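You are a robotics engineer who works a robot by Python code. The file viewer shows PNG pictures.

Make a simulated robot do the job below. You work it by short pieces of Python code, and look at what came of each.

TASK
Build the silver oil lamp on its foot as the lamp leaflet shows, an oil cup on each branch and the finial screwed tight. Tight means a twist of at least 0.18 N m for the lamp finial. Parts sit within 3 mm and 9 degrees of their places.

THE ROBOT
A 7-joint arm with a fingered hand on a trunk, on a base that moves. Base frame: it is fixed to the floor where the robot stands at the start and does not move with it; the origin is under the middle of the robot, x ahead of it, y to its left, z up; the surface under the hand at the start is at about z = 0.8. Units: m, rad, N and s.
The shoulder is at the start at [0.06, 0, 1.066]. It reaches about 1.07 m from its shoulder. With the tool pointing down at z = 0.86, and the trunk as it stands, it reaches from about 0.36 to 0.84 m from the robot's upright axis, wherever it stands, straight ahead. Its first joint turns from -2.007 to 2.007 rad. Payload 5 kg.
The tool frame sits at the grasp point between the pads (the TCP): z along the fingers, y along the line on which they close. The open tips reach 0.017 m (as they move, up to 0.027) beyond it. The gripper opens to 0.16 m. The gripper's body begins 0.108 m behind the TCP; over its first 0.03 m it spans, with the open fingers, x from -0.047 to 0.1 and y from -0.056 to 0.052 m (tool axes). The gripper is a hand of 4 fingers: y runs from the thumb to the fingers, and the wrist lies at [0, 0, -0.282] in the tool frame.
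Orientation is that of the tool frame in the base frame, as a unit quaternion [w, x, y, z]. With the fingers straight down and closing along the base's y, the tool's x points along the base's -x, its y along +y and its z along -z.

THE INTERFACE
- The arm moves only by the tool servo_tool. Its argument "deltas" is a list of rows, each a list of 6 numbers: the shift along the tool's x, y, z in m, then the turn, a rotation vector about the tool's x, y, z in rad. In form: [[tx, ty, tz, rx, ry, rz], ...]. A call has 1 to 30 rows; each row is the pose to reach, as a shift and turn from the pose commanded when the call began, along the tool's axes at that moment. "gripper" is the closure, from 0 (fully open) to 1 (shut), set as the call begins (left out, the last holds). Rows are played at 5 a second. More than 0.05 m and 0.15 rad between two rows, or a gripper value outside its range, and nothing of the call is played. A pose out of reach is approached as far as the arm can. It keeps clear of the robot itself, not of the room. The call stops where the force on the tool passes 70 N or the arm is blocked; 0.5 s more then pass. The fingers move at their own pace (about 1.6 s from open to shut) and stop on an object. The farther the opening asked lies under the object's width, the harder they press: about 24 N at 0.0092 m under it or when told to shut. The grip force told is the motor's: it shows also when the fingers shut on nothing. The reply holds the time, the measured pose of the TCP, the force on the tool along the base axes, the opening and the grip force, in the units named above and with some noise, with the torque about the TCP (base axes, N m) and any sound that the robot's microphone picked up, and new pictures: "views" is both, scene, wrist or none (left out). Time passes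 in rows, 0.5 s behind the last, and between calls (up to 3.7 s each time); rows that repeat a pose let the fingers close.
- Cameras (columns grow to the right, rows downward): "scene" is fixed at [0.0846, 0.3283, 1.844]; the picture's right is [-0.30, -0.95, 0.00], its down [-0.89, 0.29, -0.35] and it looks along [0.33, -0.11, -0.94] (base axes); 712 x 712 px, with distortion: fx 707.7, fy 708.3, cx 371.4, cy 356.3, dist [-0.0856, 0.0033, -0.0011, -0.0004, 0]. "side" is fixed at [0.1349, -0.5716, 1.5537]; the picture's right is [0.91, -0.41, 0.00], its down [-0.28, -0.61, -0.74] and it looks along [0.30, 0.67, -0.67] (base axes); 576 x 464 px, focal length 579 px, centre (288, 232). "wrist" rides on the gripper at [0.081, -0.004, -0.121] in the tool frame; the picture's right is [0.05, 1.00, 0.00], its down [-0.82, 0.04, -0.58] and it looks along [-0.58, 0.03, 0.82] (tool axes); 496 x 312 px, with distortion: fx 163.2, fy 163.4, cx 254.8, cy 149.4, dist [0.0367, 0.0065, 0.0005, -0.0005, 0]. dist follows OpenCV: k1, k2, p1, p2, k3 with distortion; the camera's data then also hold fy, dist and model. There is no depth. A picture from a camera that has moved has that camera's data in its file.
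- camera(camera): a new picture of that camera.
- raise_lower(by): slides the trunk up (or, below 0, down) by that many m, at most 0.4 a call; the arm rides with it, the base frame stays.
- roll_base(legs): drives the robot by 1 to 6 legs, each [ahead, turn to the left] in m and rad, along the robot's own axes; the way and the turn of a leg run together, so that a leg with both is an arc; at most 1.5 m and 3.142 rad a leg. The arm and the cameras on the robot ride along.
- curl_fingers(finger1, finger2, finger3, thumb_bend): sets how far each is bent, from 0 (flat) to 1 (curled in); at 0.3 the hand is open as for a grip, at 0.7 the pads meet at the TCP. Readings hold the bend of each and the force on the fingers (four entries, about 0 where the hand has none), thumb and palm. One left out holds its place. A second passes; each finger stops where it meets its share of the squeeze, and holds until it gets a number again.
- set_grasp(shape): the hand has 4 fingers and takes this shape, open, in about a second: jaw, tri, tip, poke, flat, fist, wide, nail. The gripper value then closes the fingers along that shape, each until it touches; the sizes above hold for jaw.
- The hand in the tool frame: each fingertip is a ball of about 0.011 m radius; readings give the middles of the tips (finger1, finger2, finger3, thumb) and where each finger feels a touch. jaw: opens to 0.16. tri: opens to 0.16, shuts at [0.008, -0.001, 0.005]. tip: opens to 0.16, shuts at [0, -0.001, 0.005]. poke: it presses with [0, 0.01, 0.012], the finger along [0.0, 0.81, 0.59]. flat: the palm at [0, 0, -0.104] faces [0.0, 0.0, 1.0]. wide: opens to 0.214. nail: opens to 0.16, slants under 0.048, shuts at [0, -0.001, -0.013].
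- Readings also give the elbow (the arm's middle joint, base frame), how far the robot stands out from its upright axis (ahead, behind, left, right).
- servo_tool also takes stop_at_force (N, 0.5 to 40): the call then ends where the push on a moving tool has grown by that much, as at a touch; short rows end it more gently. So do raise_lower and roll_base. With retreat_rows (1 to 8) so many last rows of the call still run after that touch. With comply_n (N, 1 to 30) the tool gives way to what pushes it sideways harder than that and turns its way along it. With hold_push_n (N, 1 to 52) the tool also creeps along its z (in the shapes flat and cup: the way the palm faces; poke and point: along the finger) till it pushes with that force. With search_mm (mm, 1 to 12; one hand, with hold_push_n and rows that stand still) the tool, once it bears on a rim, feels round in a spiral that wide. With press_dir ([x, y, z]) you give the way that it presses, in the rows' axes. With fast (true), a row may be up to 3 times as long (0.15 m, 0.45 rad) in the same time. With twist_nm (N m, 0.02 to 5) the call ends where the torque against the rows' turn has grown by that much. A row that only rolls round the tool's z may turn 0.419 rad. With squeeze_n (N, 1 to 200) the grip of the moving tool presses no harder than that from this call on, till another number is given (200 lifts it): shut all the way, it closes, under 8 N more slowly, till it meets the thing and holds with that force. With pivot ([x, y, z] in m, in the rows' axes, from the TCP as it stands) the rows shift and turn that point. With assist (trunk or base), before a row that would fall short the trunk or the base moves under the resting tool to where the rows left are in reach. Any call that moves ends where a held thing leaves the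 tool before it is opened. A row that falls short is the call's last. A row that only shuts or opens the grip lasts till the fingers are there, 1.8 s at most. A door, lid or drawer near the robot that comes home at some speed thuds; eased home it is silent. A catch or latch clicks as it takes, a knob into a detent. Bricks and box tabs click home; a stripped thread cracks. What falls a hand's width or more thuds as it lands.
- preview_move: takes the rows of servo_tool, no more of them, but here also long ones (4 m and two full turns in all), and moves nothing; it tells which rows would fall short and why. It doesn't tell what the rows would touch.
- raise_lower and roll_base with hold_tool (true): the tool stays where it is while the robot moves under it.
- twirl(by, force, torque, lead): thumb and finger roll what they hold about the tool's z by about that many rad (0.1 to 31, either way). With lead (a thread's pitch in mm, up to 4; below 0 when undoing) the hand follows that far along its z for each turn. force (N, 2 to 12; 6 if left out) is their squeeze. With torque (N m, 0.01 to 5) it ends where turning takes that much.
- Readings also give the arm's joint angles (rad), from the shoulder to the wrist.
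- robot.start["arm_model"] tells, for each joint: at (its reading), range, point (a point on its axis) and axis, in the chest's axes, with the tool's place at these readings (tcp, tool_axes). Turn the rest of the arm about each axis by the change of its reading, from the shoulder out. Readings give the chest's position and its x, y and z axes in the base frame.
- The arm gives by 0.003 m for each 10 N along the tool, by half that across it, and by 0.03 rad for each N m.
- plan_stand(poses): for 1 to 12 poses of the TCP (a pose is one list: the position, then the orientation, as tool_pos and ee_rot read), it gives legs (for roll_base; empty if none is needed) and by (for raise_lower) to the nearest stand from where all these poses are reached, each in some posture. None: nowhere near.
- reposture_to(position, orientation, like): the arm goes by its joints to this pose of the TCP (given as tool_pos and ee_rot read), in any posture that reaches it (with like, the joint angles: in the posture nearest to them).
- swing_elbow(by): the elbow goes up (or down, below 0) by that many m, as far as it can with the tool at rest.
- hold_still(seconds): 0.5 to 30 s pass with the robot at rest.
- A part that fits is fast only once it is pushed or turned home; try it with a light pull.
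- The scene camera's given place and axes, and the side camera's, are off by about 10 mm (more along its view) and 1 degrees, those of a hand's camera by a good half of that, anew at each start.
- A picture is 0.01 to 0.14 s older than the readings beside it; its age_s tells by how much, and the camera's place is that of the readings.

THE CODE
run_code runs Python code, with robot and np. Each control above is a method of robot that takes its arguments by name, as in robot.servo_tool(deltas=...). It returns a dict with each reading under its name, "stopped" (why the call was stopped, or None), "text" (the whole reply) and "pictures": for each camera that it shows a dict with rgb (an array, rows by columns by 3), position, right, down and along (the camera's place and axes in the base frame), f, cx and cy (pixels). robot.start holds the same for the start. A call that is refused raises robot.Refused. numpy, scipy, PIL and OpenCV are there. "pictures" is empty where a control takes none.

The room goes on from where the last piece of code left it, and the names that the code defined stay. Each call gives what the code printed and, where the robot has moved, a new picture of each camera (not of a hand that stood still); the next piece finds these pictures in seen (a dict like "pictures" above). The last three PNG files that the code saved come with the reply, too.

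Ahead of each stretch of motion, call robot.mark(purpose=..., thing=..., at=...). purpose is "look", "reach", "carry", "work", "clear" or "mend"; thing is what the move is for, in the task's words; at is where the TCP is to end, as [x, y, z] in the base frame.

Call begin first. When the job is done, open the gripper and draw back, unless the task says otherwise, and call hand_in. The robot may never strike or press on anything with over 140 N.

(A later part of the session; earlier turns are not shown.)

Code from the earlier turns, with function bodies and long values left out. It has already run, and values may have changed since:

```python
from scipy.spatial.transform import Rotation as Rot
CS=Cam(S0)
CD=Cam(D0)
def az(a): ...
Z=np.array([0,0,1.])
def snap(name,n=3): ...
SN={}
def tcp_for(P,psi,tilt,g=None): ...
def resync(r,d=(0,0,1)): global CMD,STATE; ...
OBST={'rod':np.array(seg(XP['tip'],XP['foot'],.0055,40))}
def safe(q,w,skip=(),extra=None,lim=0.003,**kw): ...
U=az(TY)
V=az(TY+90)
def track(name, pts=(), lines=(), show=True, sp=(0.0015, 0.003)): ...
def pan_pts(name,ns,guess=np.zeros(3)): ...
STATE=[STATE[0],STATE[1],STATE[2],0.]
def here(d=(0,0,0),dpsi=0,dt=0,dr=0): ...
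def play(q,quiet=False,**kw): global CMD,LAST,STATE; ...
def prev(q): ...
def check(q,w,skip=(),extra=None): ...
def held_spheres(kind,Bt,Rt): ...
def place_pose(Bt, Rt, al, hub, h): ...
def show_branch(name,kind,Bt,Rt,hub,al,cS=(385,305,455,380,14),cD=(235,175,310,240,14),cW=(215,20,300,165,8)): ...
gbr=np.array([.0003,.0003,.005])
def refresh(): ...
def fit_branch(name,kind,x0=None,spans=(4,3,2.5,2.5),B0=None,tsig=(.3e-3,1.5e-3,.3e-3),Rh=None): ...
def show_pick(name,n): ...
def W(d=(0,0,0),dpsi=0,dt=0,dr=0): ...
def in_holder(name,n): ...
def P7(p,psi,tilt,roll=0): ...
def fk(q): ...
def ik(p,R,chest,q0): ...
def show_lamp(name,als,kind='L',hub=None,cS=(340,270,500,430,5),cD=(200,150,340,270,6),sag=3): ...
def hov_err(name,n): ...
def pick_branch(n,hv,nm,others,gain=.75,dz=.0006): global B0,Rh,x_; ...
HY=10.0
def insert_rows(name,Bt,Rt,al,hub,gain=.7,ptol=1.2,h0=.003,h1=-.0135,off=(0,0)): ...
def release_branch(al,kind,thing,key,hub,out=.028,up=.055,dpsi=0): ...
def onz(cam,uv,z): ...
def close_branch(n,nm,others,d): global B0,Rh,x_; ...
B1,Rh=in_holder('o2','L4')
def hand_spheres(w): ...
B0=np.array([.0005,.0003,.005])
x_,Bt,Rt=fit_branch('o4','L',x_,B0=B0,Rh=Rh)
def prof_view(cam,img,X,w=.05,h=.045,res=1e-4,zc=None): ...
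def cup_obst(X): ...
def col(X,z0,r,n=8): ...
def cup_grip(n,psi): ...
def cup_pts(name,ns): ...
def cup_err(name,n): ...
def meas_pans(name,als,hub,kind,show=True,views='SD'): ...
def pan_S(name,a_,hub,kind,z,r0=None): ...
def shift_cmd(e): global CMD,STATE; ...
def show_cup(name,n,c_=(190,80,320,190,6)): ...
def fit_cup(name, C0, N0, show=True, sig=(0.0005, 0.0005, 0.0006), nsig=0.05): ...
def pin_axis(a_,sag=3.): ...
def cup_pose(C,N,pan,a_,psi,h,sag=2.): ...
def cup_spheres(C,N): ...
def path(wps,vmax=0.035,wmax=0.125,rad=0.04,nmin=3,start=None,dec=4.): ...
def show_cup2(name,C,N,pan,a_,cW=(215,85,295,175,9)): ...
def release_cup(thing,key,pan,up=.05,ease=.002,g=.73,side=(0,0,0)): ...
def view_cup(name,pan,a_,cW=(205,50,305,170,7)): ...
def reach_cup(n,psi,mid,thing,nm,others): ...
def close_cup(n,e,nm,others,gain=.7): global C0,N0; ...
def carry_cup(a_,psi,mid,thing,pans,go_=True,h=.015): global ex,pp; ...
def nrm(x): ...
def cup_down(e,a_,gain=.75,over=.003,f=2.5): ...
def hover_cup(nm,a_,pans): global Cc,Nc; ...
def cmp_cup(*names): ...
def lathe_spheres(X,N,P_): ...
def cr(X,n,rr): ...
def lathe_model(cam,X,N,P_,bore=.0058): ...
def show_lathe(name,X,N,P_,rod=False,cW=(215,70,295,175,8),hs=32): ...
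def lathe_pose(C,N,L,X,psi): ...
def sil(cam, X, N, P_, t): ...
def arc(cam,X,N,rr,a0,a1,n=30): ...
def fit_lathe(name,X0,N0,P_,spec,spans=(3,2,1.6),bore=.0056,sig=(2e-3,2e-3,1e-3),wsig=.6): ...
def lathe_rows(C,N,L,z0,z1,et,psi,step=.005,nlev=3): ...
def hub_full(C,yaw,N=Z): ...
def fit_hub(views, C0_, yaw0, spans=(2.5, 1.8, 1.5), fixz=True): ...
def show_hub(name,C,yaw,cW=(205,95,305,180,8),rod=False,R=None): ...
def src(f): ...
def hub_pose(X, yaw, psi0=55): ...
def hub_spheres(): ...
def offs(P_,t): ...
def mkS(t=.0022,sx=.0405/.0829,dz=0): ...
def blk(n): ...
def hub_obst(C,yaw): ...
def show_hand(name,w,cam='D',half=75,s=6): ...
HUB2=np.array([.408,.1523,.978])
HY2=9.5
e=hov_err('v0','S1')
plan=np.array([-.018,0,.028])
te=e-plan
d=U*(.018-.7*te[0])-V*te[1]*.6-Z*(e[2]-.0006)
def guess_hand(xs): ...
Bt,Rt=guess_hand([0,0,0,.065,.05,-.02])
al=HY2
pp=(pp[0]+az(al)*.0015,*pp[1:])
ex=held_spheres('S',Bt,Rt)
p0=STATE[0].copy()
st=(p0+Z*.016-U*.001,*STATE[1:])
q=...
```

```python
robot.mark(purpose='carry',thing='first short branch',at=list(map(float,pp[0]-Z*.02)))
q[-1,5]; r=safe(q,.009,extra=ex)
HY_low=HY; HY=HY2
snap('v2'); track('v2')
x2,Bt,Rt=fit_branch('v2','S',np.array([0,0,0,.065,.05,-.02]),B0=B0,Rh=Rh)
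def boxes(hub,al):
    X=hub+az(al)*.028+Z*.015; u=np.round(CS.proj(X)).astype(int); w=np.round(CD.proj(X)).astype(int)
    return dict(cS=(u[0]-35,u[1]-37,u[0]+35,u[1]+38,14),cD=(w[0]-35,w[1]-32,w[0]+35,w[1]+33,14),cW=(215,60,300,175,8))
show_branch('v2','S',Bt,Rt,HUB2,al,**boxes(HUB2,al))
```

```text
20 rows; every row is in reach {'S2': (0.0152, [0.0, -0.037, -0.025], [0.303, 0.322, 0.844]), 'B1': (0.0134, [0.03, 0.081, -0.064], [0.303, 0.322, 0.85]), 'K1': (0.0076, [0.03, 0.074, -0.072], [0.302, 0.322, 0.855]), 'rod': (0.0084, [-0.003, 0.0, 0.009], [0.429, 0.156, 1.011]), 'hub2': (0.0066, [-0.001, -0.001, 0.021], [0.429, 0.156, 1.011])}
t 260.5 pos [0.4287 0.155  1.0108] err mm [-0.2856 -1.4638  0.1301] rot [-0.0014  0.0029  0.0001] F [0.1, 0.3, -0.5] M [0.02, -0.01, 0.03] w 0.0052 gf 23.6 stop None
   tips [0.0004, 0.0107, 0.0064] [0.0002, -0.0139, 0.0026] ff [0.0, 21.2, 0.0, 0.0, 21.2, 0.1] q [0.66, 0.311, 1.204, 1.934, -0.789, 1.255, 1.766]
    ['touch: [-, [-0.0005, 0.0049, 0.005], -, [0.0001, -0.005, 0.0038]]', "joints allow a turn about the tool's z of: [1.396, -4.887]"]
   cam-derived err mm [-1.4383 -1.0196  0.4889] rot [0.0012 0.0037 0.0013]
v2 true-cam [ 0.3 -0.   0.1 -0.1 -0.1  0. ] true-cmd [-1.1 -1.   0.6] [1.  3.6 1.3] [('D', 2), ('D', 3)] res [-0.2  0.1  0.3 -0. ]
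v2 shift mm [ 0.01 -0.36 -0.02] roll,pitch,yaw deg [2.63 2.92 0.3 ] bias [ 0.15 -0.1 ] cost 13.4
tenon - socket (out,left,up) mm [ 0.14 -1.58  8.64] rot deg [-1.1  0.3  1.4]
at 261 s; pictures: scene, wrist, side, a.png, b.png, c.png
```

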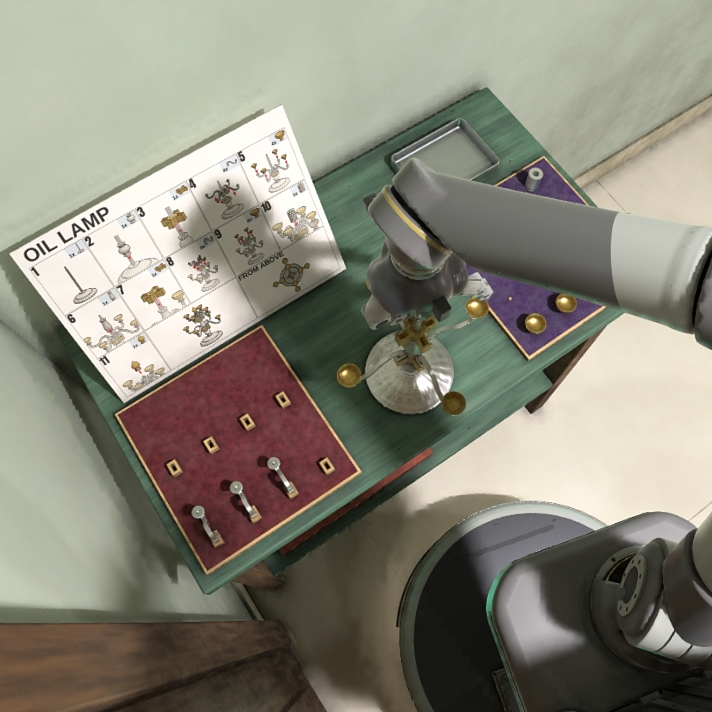

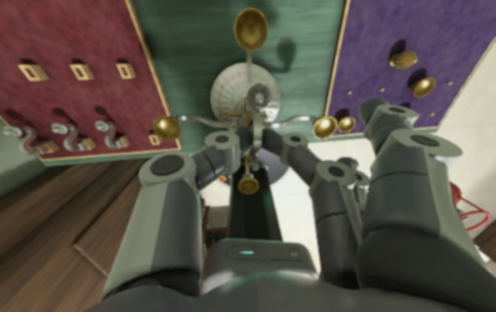

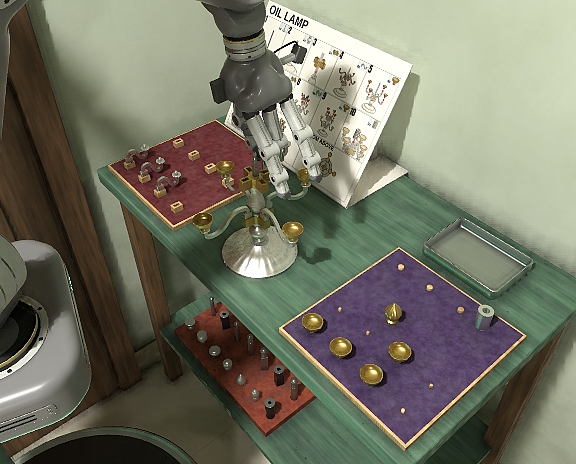

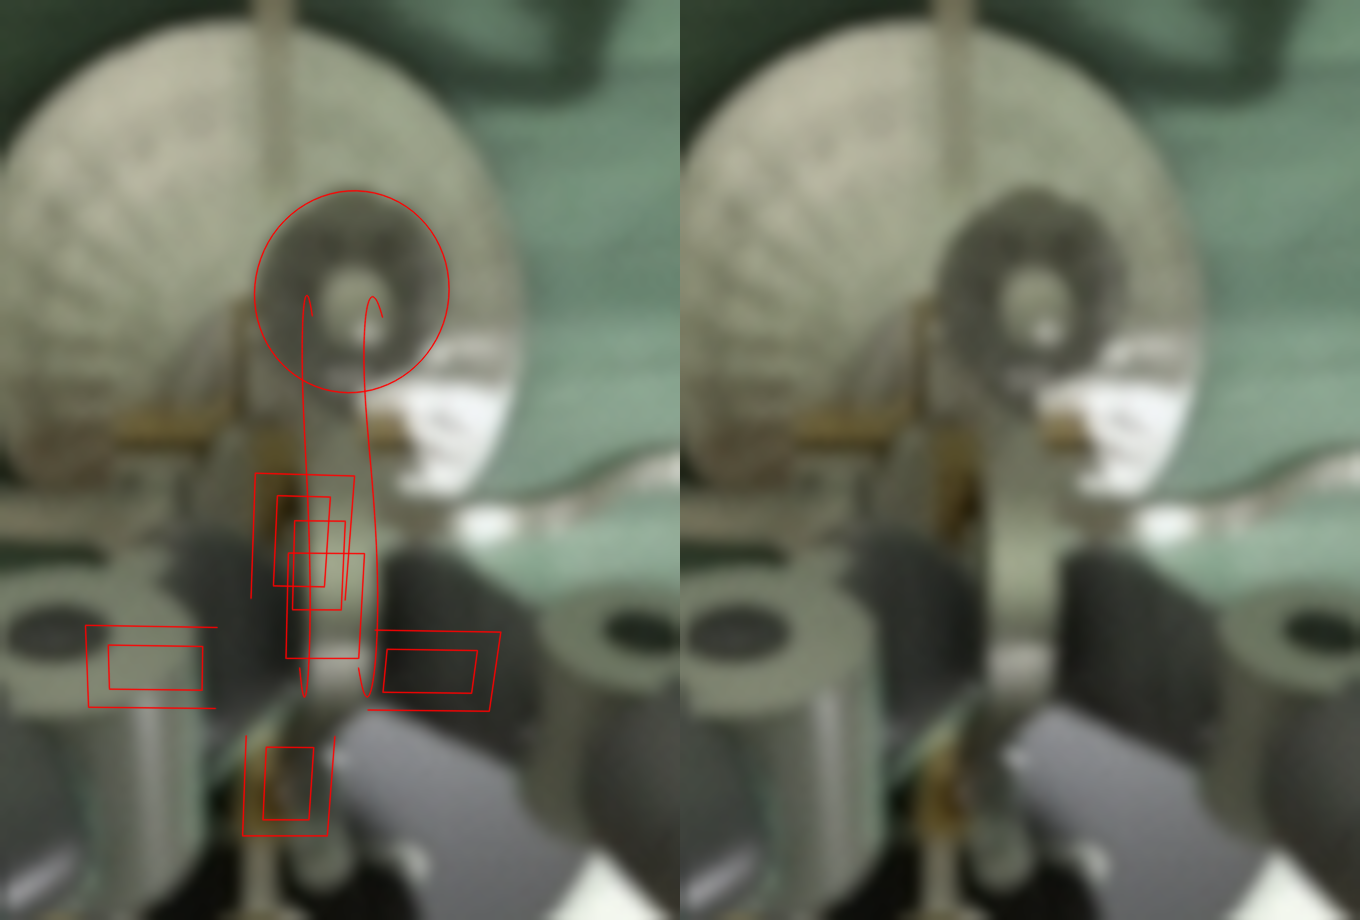

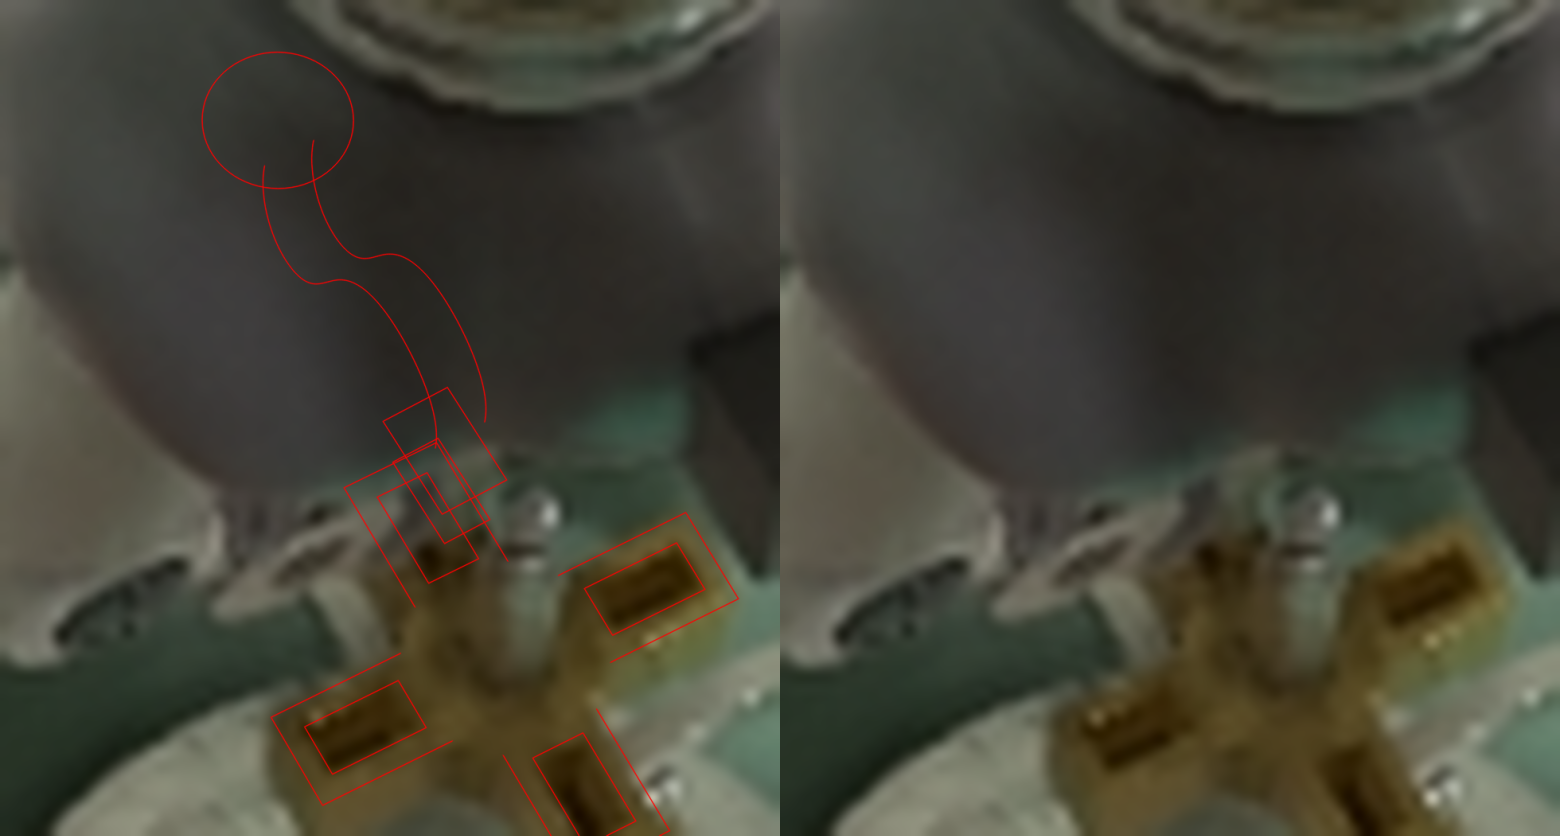

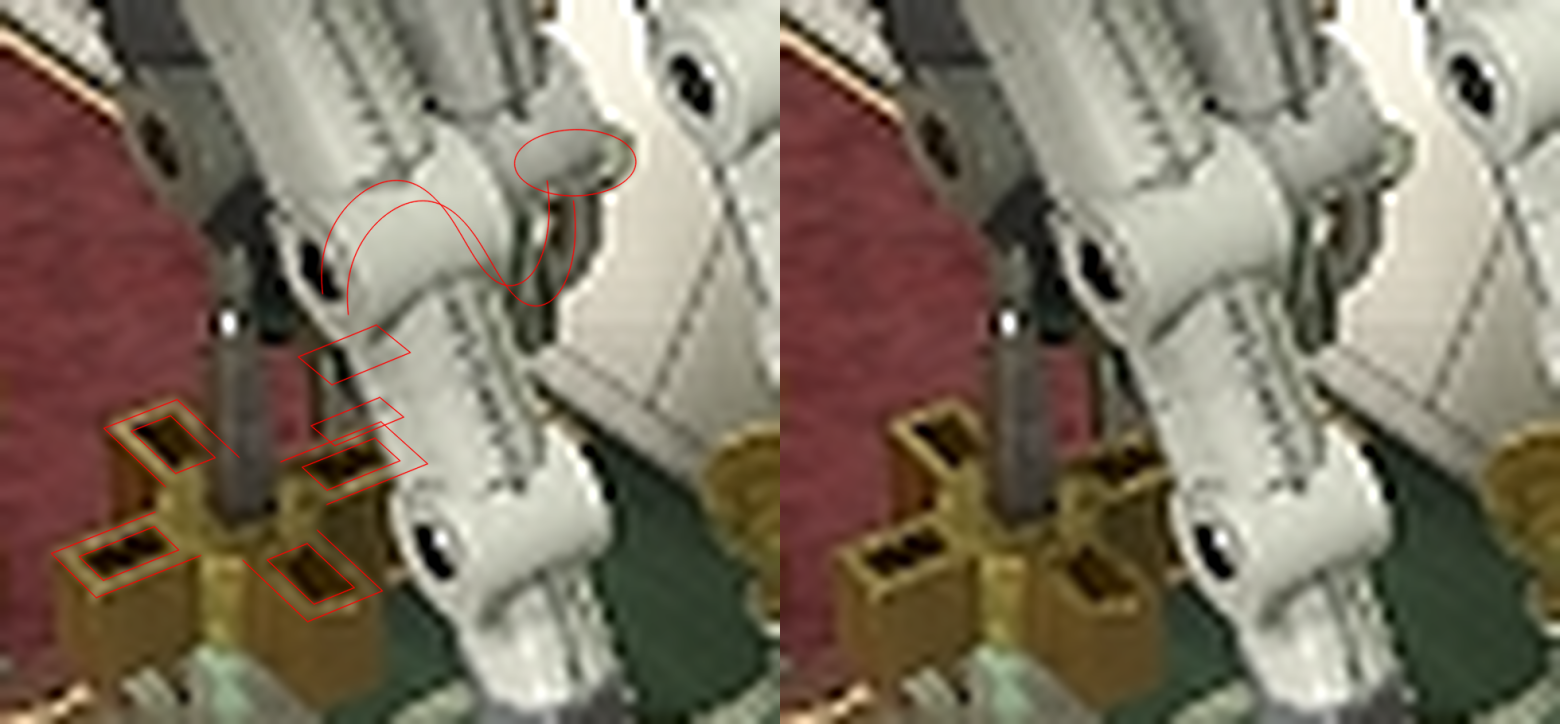

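```python
q=insert_rows('v2',Bt,Rt,al,HUB2,gain=.7,ptol=.8); print(np.round((q[:,:3]-STATE[0])*1e3,1),q[-1,3:])
r=play(q,stop_at_force=3.5)
if r['stopped']: resync(r)
snap('v3'); track('v3')
x3,Bt,Rt=fit_branch('v3','S',x2,B0=B0,Rh=Rh)
show_branch('v3','S',Bt,Rt,HUB2,al,**boxes(HUB2,al))
```

```text
[[ -0.2   0.4  -3. ]
 [ -0.4   0.8  -5.4]
 [ -0.4   0.8  -8.7]
 [ -0.4   0.8 -12. ]
 [ -0.4   0.8 -15.3]
 [ -0.4   0.8 -18.6]
 [ -0.4   0.8 -21.9]] [ 9.052  -4.7704 -2.5817]
t 262.1 pos [0.4275 0.1584 1.0038] err mm [-1.0807  1.1428 15.0633] rot [ 0.0005 -0.0035  0.0027] F [-0.4, 0.5, 2.6] M [-0.01, 0.02, -0.02] w 0.0056 gf 24.2 stop stopped in row 5: the force on the tool changed by as much as was asked; the commanded pose now lies on the row's line, as far along as the tool got
   tips [0.0004, 0.0107, 0.0064] [0.0002, -0.0139, 0.0026] ff [0.0, 23.2, 0.1, 0.1, 23.2, 0.0] q [0.654, 0.339, 1.206, 1.937, -0.796, 1.244, 1.805]
    ['touch: [-, [-0.0003, 0.0041, 0.0045], -, [-0.0001, -0.0048, 0.0039]]', "joints allow a turn about the tool's z of: [1.396, -5.061]", "stopped in row 5: the force on the tool changed by as much as was asked; the commanded pose now lies on the row's line, as far along as the tool got"]
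   cam-derived err mm [-2.4213  0.3274 14.763 ] rot [ 0.0022 -0.0018  0.0033]
v3 true-cam [ 1.5  0.2  0.4 -0.1  0.5  0.2] true-cmd [-0.9  0.5  0.4] [ 2.1 -1.3  3.4] [('D', 2), ('D', 3)] res [ 0.1  0.6 -0.3 -0.5]
v3 shift mm [ 0.02 -0.33 -0.02] roll,pitch,yaw deg [5.4  3.7  0.54] bias [-0.02 -0.12] cost 13.7
tenon - socket (out,left,up) mm [-0.12  2.24  1.22] rot deg [2.9 1.5 0.6]
at 262 s; pictures: scene, wrist, side, a.png, b.png, c.png
```

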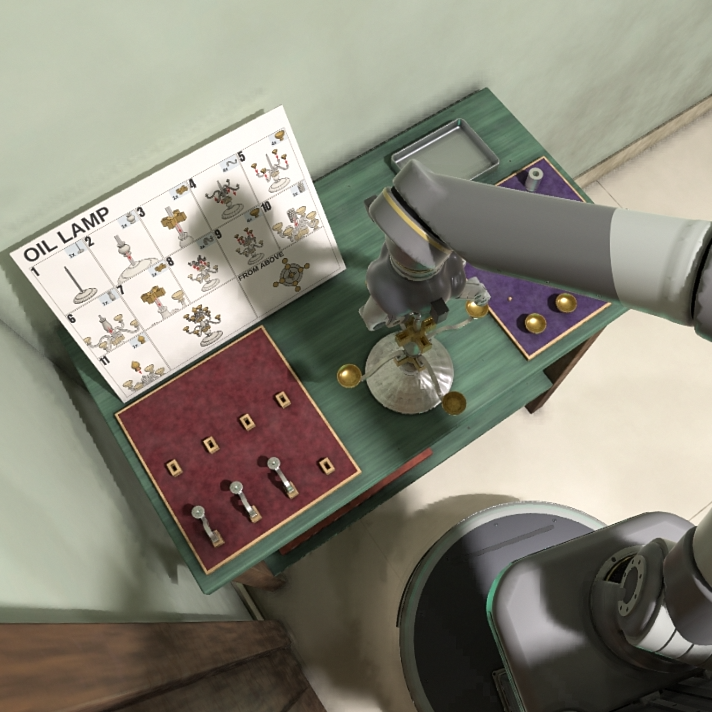

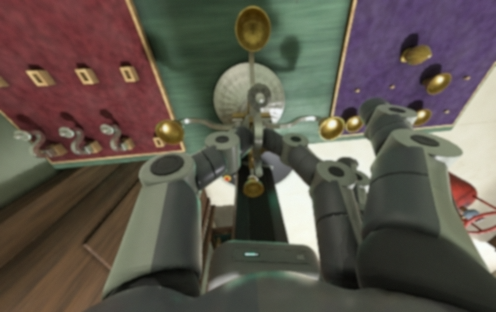

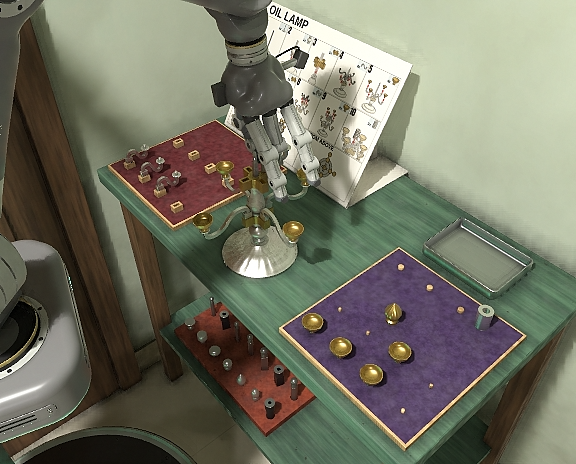

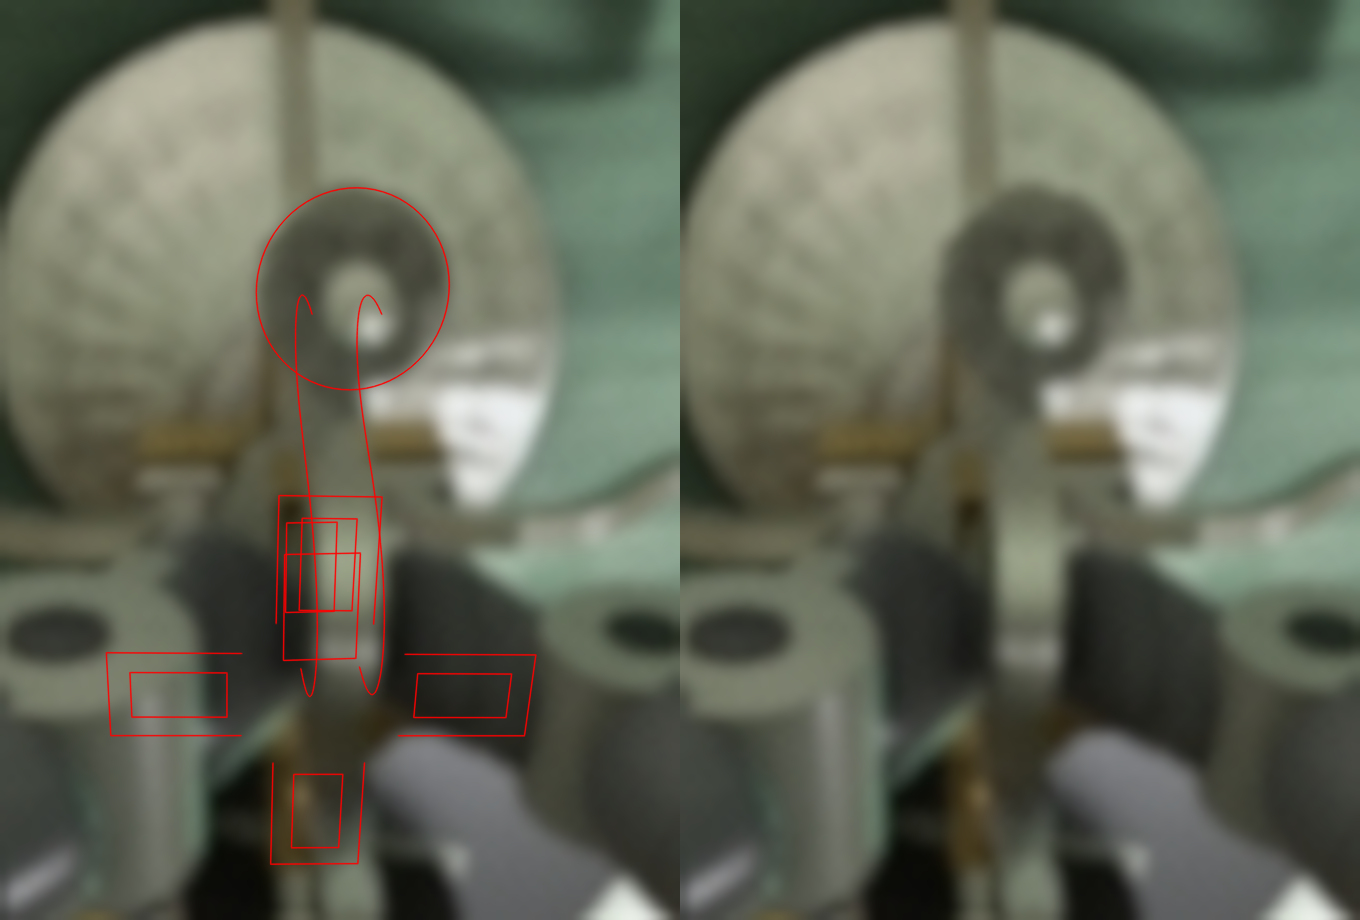

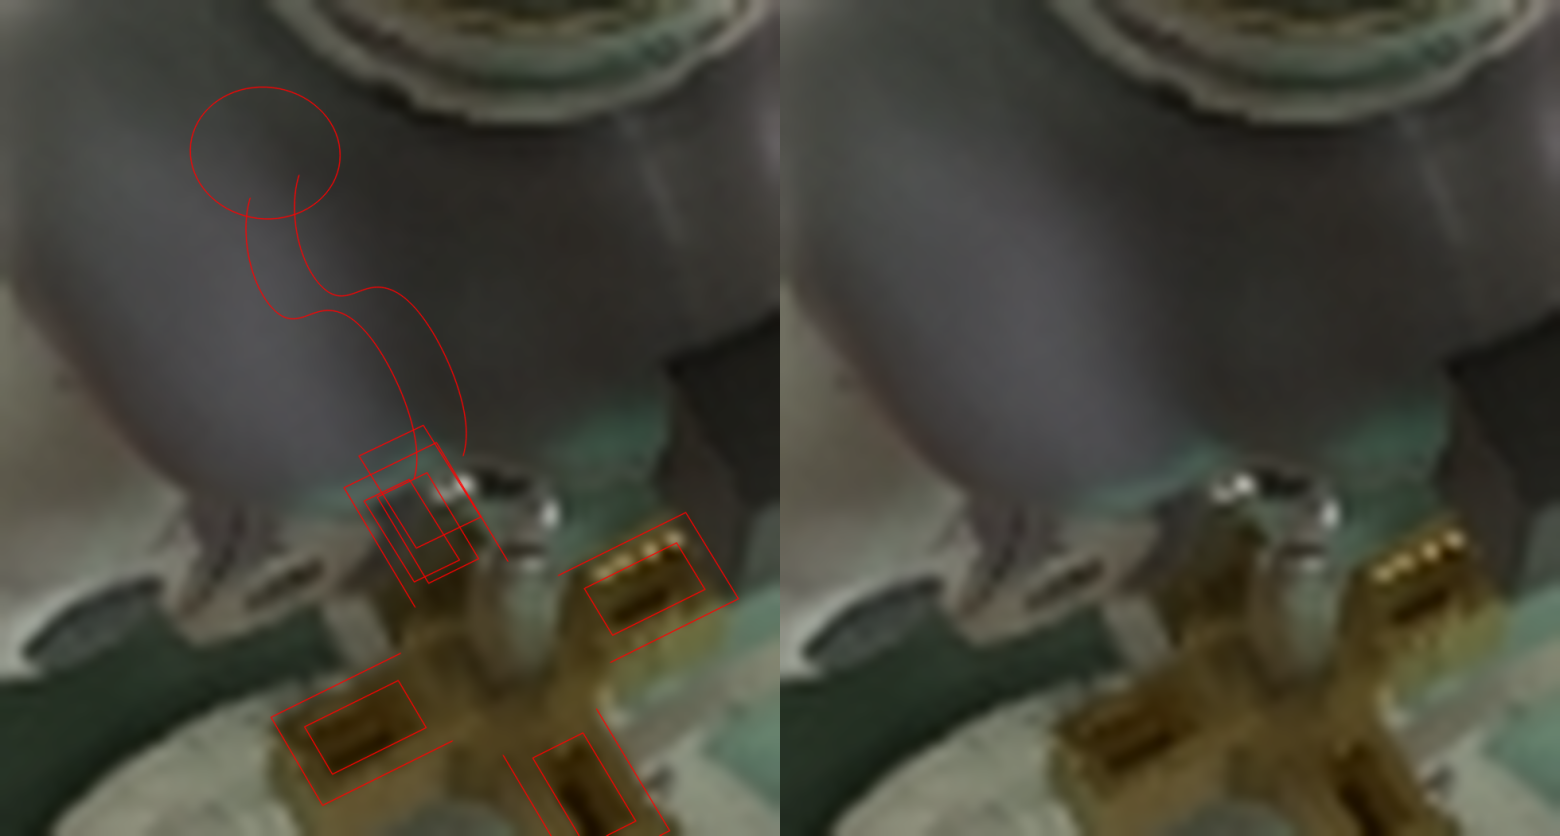

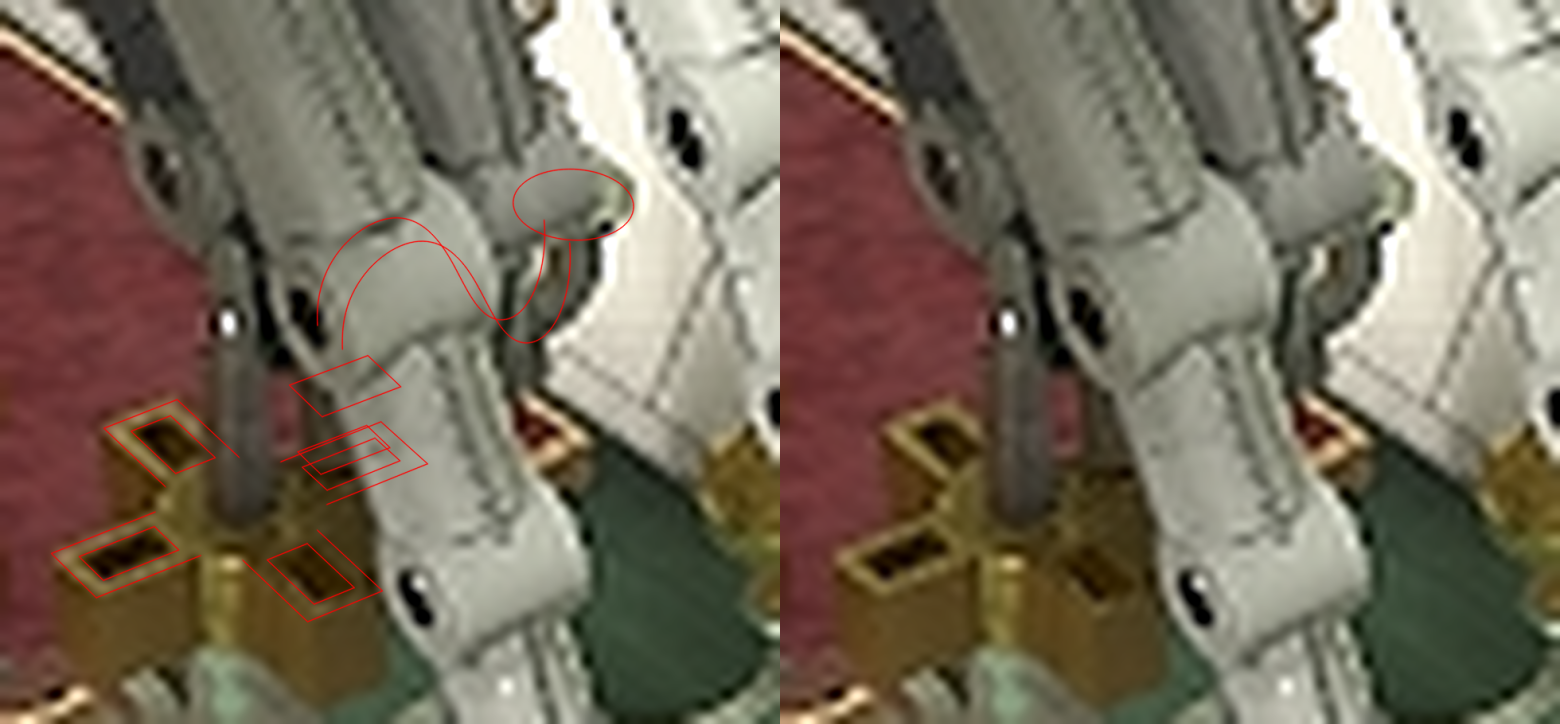

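```python
Bt,Rt=guess_hand(x2*.35+x3*.65)
q=insert_rows('v3',Bt,Rt,al,HUB2,gain=.9,ptol=.8,h0=.003,h1=-.0125)
q[0,2]=q[1,2]
print(np.round((q[:,:3]-STATE[0])*1e3,1),q[-1,3:])
r=play(q,stop_at_force=5)
if r['stopped']: resync(r)
snap('v4'); track('v4')
x4,Bt,Rt=fit_branch('v4','S',x3,B0=B0,Rh=Rh)
show_branch('v4','S',Bt,Rt,HUB2,al,**boxes(HUB2,al))
```

```text
[[ -0.   -0.6   1.8]
 [ -0.   -1.    1.8]
 [ -0.   -1.   -1.3]
 [ -0.   -1.   -4.4]
 [ -0.   -1.   -7.5]
 [ -0.   -1.  -10.6]
 [ -0.   -1.  -13.7]] [ 8.7709 -5.2932 -4.3685]
t 264.4 pos [0.4284 0.1562 0.989 ] err mm [-0.1332 -0.0089 -0.8108] rot [-0.0016  0.0057 -0.0004] F [-0.1, 0.0, 0.7] M [-0.02, 0.03, -0.01] w 0.0056 gf 24.0 stop stopped in row 7: the force on the tool changed by as much as was asked; the commanded pose now lies on the row's line, as far along as the tool got
   tips [0.0004, 0.0107, 0.0064] [0.0002, -0.0139, 0.0026] ff [0.1, 23.7, 0.1, 0.1, 23.0, 0.0] q [0.606, 0.347, 1.166, 1.955, -0.833, 1.225, 1.857]
    ['touch: [-, [-0.0006, 0.0047, 0.0053], -, [-0.001, -0.0051, 0.0047]]', "joints allow a turn about the tool's z of: [1.222, -5.061]", "stopped in row 7: the force on the tool changed by as much as was asked; the commanded pose now lies on the row's line, as far along as the tool got"]
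   cam-derived err mm [-1.0449  0.5605  0.789 ] rot [ 0.0024  0.0024 -0.0011]
v4 true-cam [ 0.8  0.2 -0.2 -0.6 -0.1  0.3] true-cmd [-0.3  0.7 -0.2] [ 1.8  2.3 -0.7] [('S', 4), ('D', 1), ('D', 2), ('D', 3)] res [-0.  -0.1  1.3  0.3 -0.1  0.4 -1.3 -0.5]
v4 shift mm [-0.07 -0.28  0.  ] roll,pitch,yaw deg [4.24 4.45 0.62] bias [-0.03 -0.11] cost 11.1
tenon - socket (out,left,up) mm [  0.11   0.25 -12.2 ] rot deg [-0.1  1.9  0.1]
at 264 s; pictures: scene, wrist, side, a.png, b.png, c.png
```

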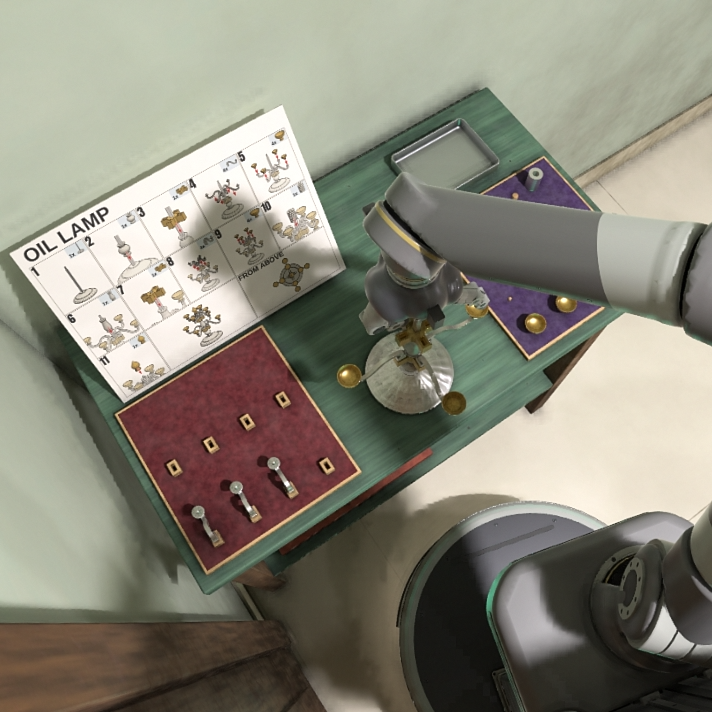

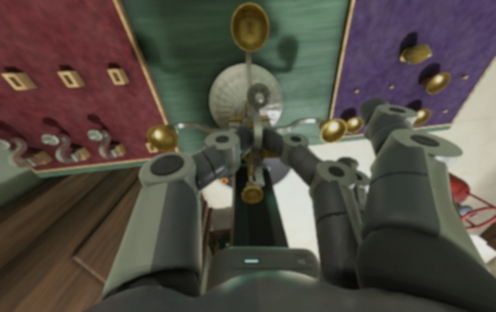

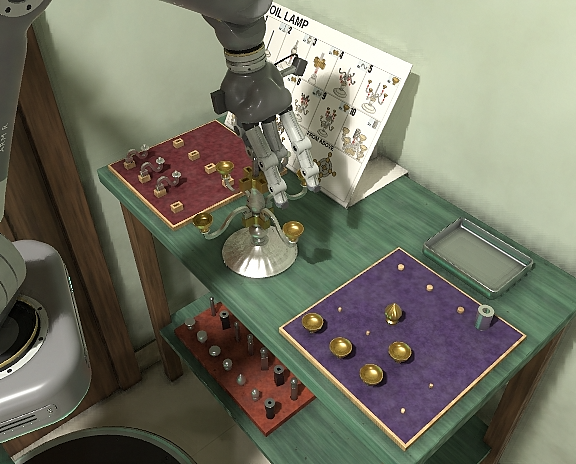

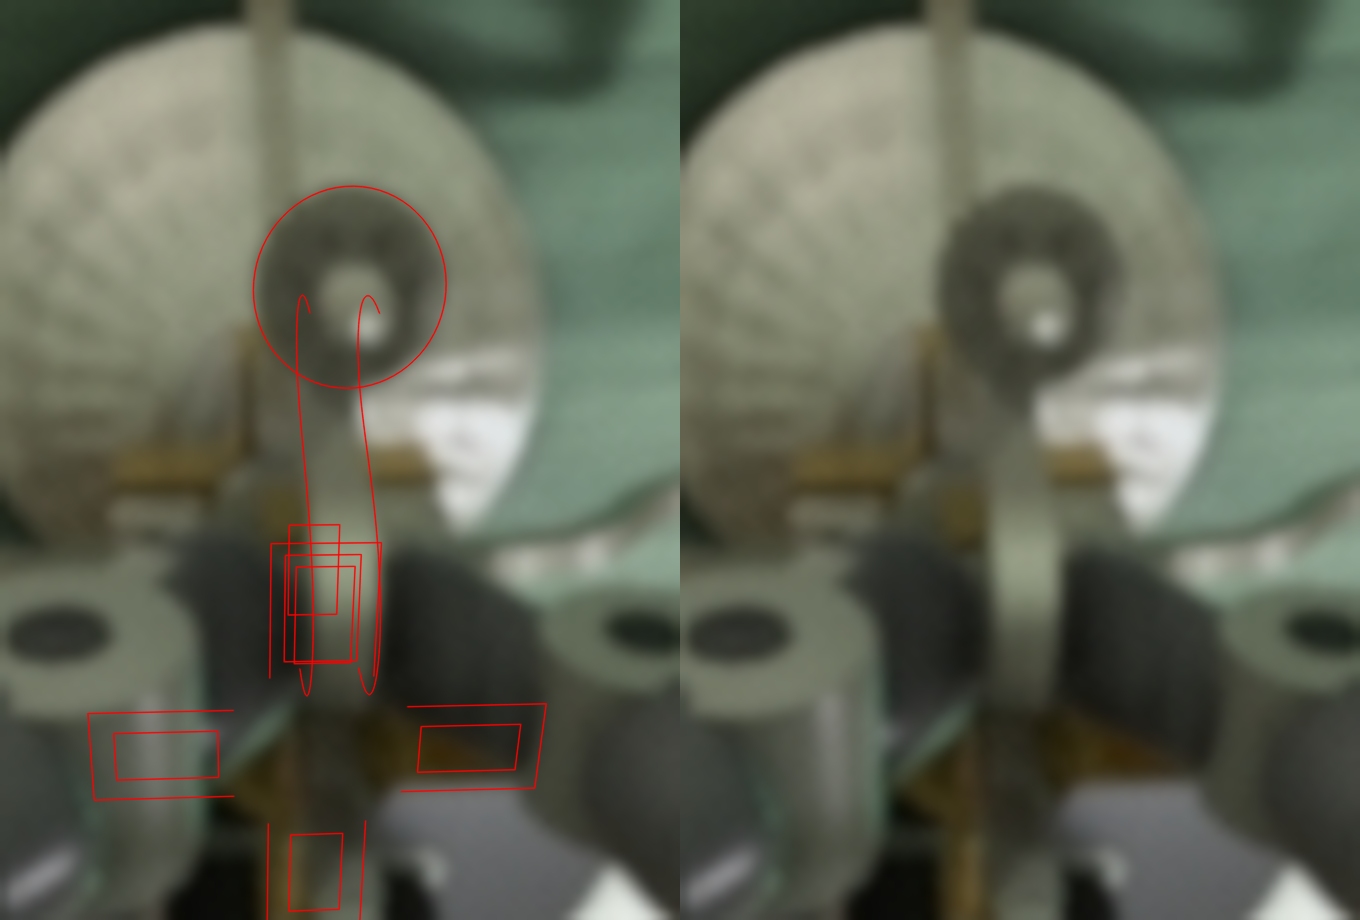

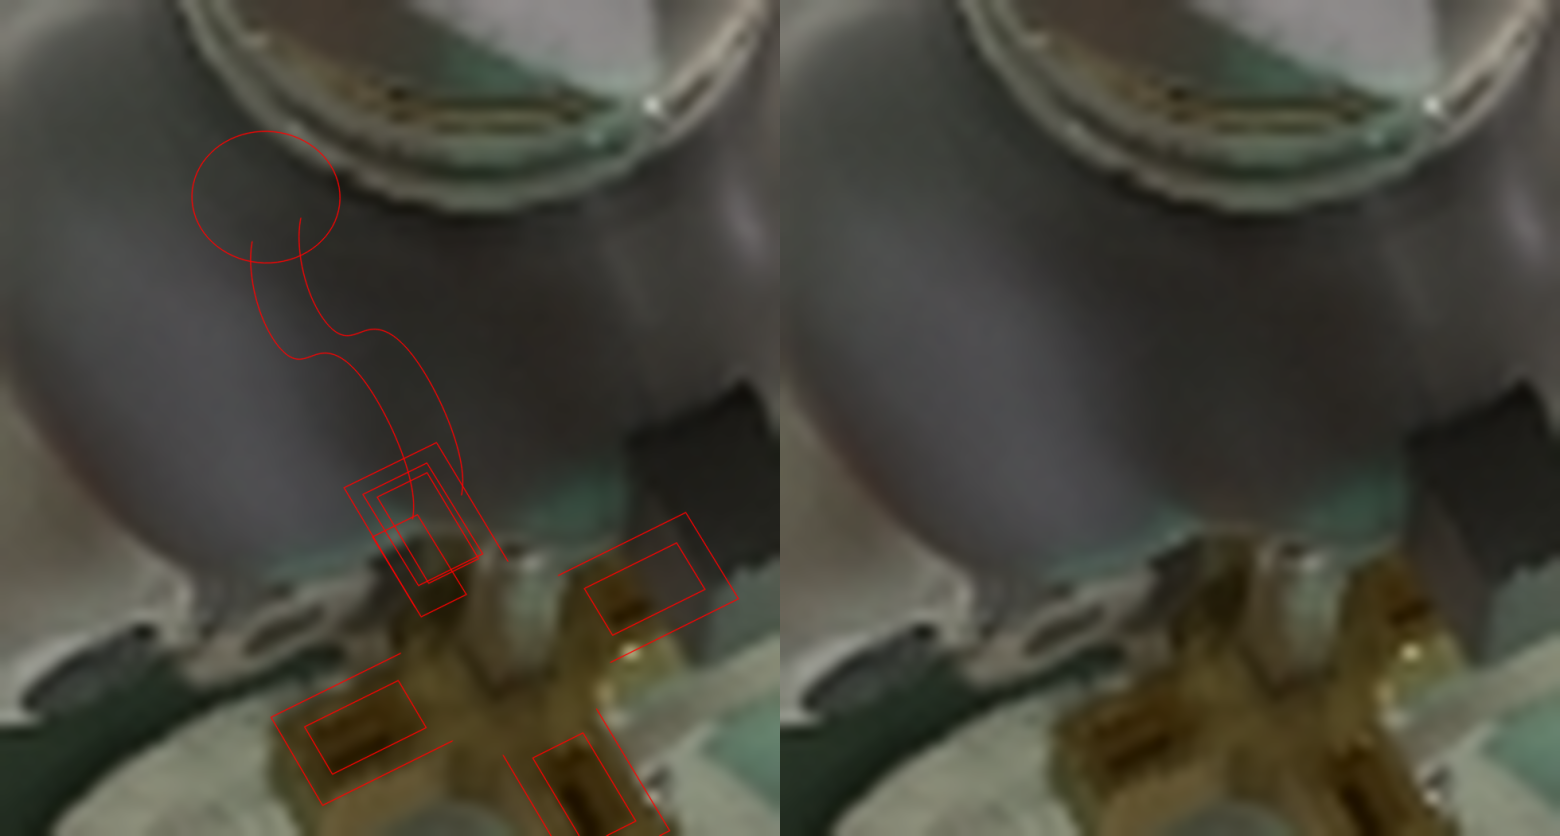

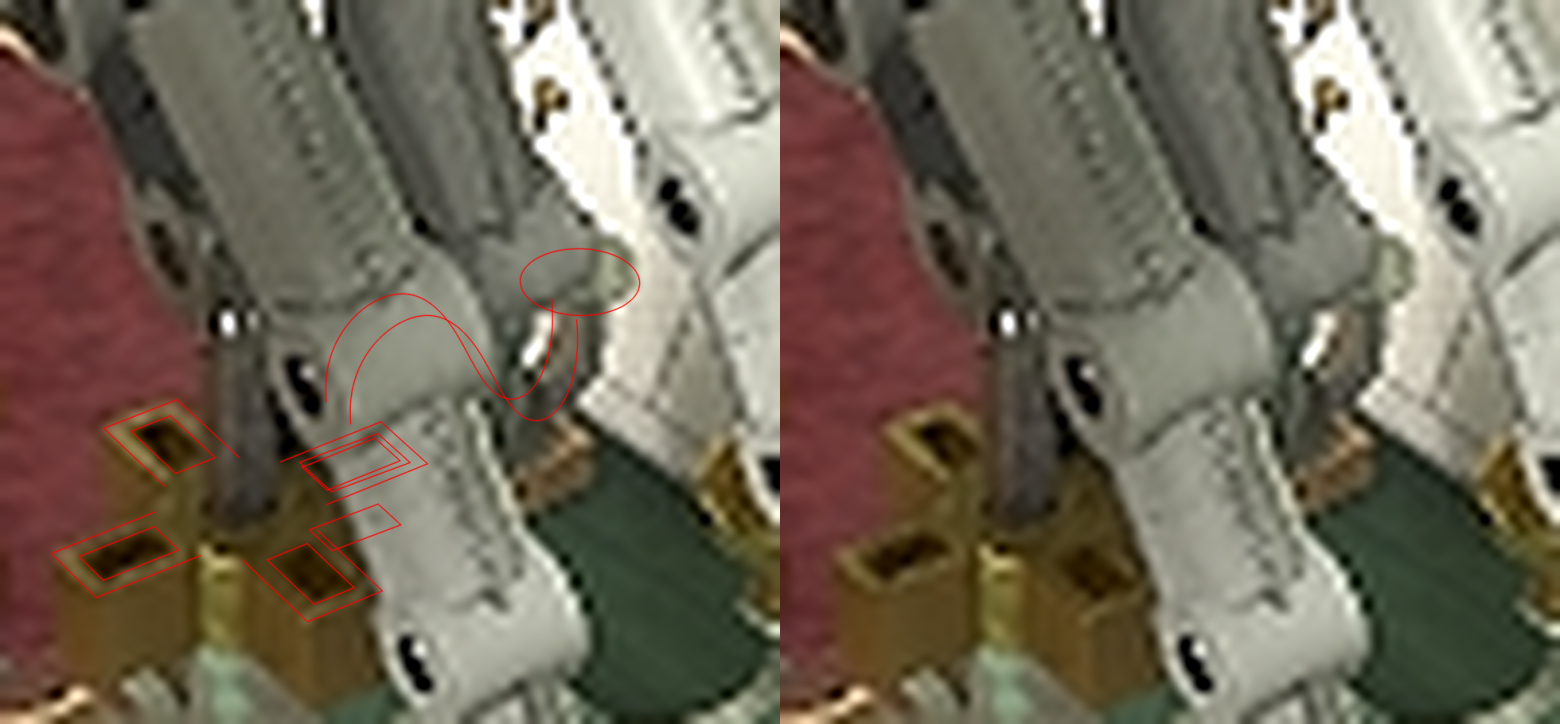

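```python
release_branch(al,'S','first short branch','T0',HUB2,out=.012,up=.062)
ST=22
def hover_S(n,mid,thing,nm,others):
    ph=tcp_for(blk(n),15.8,ST,gbr)
    robot.mark(purpose='reach',thing=thing,at=list(map(float,ph)))
    q=path(mid+[(ph+Z*.08,15.8,ST,0),(ph+Z*.028,15.8,ST,0)],vmax=.04,wmax=.135,rad=.05)
    r=safe(q,.03,gripper=.81)
    snap(nm); track(nm,pan_pts(nm,[n]+others)); show_pick(nm,n)
hover_S('S2',[(np.array([.36,.33,1.07]),15,12,0)],'second short branch','w0',['S3','S4'])
Hf3,Yf3=fit_hub([(CS,SN['w0']['S']['rgb'],1.),(CD,SN['w0']['D']['rgb'],1.)],HUB2,HY2,fixz=False)
show_lamp('w0',[HY2],'S',HUB2,cS=(370,275,470,375,7),cD=(220,140,310,220,8))
```

```text
9 rows; every row is in reach {'rod': (0.0157, [0.0, 0.026, 0.005], [0.429, 0.156, 0.991]), 'hub2': (0.0066, [0.0, -0.028, 0.005], [0.429, 0.156, 0.991]), 'T0': (0.0088, [0.0, 0.026, 0.005], [0.429, 0.156, 0.991])}
t 267.2 pos [0.44   0.1601 1.0505] err mm [-0.3686  1.9106 -2.0998] rot [-0.0006  0.0022  0.0021] F [0.2, 0.2, 0.6] M [0.04, 0.02, -0.01] w 0.0292 gf 0.1 stop None
   tips [0.0001, 0.0256, 0.0061] [0.0006, -0.0269, 0.0035] ff [0.0, 0.1, 0.0, 0.0, 0.0, 0.2] q [0.625, 0.323, 1.178, 1.803, -0.787, 1.417, 1.674]
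    ["joints allow a turn about the tool's z of: [1.396, -4.887]"]
   cam-derived err mm [-1.6099  1.9112 -1.859 ] rot [0.0021 0.0015 0.0024]
14 rows; every row is in reach {'K1': (0.0017, [0.03, 0.124, -0.015], [0.294, 0.379, 0.93]), 'B1': (0.0165, [0.03, 0.124, -0.015], [0.29, 0.381, 0.914]), 'S2': (0.0135, [0.0, 0.026, 0.005], [0.286, 0.384, 0.867])}
Traceback (most recent call last):
  File "code159", line 9, in <module>
    hover_S('S2',[(np.array([.36,.33,1.07]),15,12,0)],'second short branch','w0',['S3','S4'])
    ~~~~~~~^^^^^^^^^^^^^^^^^^^^^^^^^^^^^^^^^^^^^^^^^^^^^^^^^^^^^^^^^^^^^^^^^^^^^^^^^^^^^^^^^^
  File "code159", line 7, in hover_S
    r=safe(q,.03,gripper=.81)
  File "code24", line 16, in safe
    assert all(x[0]>lim for x in c.values()), 'clearance'
           ~~~^^^^^^^^^^^^^^^^^^^^^^^^^^^^^^
AssertionError: clearance
at 267 s; pictures: scene, wrist, side
```

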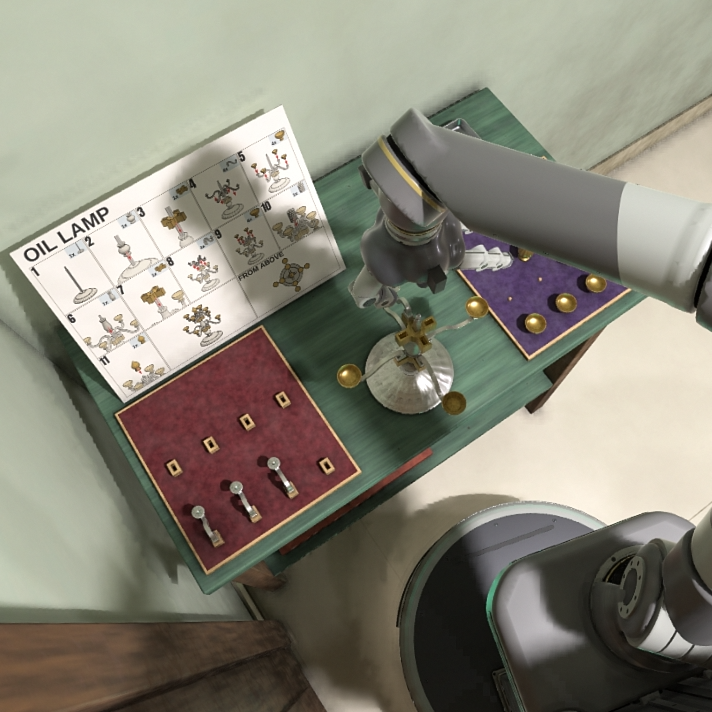

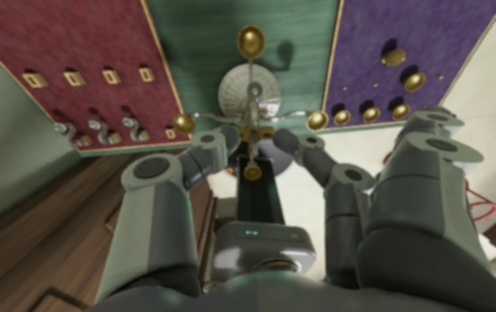

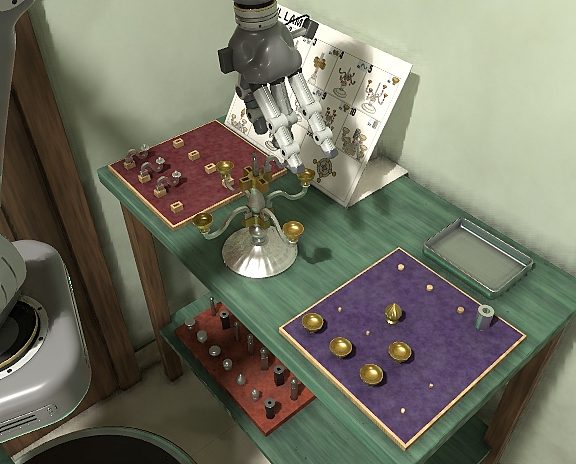

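```python
def hover_S(n,mid,thing,nm,others,back=.03):
    ph=tcp_for(blk(n),15.8,ST,gbr)
    q=path(mid+[(ph+Z*.10-U*back+V*back*.3,15.8,ST,0),(ph+Z*.04-U*back*.15,15.8,ST,0),(ph+Z*.028,15.8,ST,0)],vmax=.04,wmax=.135,rad=.05)
    robot.mark(purpose='reach',thing=thing,at=list(map(float,ph)))
    r=safe(q,.03,gripper=.81,lim=.008)
    snap(nm); track(nm,pan_pts(nm,[n]+others)); show_pick(nm,n)
hover_S('S2',[(np.array([.35,.33,1.075]),15,12,0)],'second short branch','w0',['S3','S4'])
Hf3,Yf3=fit_hub([(CS,SN['w0']['S']['rgb'],1.),(CD,SN['w0']['D']['rgb'],1.)],HUB2,HY2,fixz=False)
show_lamp('w0',[HY2],'S',HUB2,cS=(370,275,470,375,7),cD=(220,140,310,220,8))
```

```text
15 rows; every row is in reach {'rod': (0.0198, [0.0, 0.026, 0.005], [0.426, 0.185, 1.056]), 'S2': (0.0135, [0.0, 0.026, 0.005], [0.286, 0.384, 0.867])}
t 270.4 pos [0.2847 0.3861 0.8659] err mm [-1.6273  2.1322 -1.0376] rot [-0.0008 -0.002   0.0025] F [-0.4, 0.9, 0.1] M [-0.01, -0.01, 0.01] w 0.0292 gf 0.2 stop None
   tips [-0.0001, 0.026, 0.0066] [0.0006, -0.0269, 0.0035] ff [0.1, 0.1, 0.0, 0.0, 0.0, 0.0] q [-0.126, 0.885, 0.977, 1.655, -0.913, 1.51, 2.075]
    ["joints allow a turn about the tool's z of: [2.967, -5.236]"]
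   cam-derived err mm [-0.6193  0.7413 -0.2795] rot [ 0.0008 -0.0006  0.0006]
S2 [0.4 0.4] 0.16 0.18
S3 [ 0.7 -0.2] 1.21 0.63
S4 [0.5 1.1] 0.25 0.45
w0 true-cam [-0.8 -0.4 -0.6 -0.1 -0.3 -0.4] true-cmd [-1.4  0.3 -0.9] [ 0.7 -0.9  0.2] [('S', 3), ('S', 4), ('D', 2)] res [ 0.5 -0.  -0.4  0.2  0.5 -0.3  0.1  0. ]
pinch - block (u,v,z) mm [-1.28  0.67 27.11] angles [15.8 21.9  0. ]
hub [0.4084 0.1529 0.9785] yaw 11.36 bias [ 0.07 -0.06] cost 51.3
at 270 s; pictures: scene, wrist, side, a.png, b.png, c.png
```

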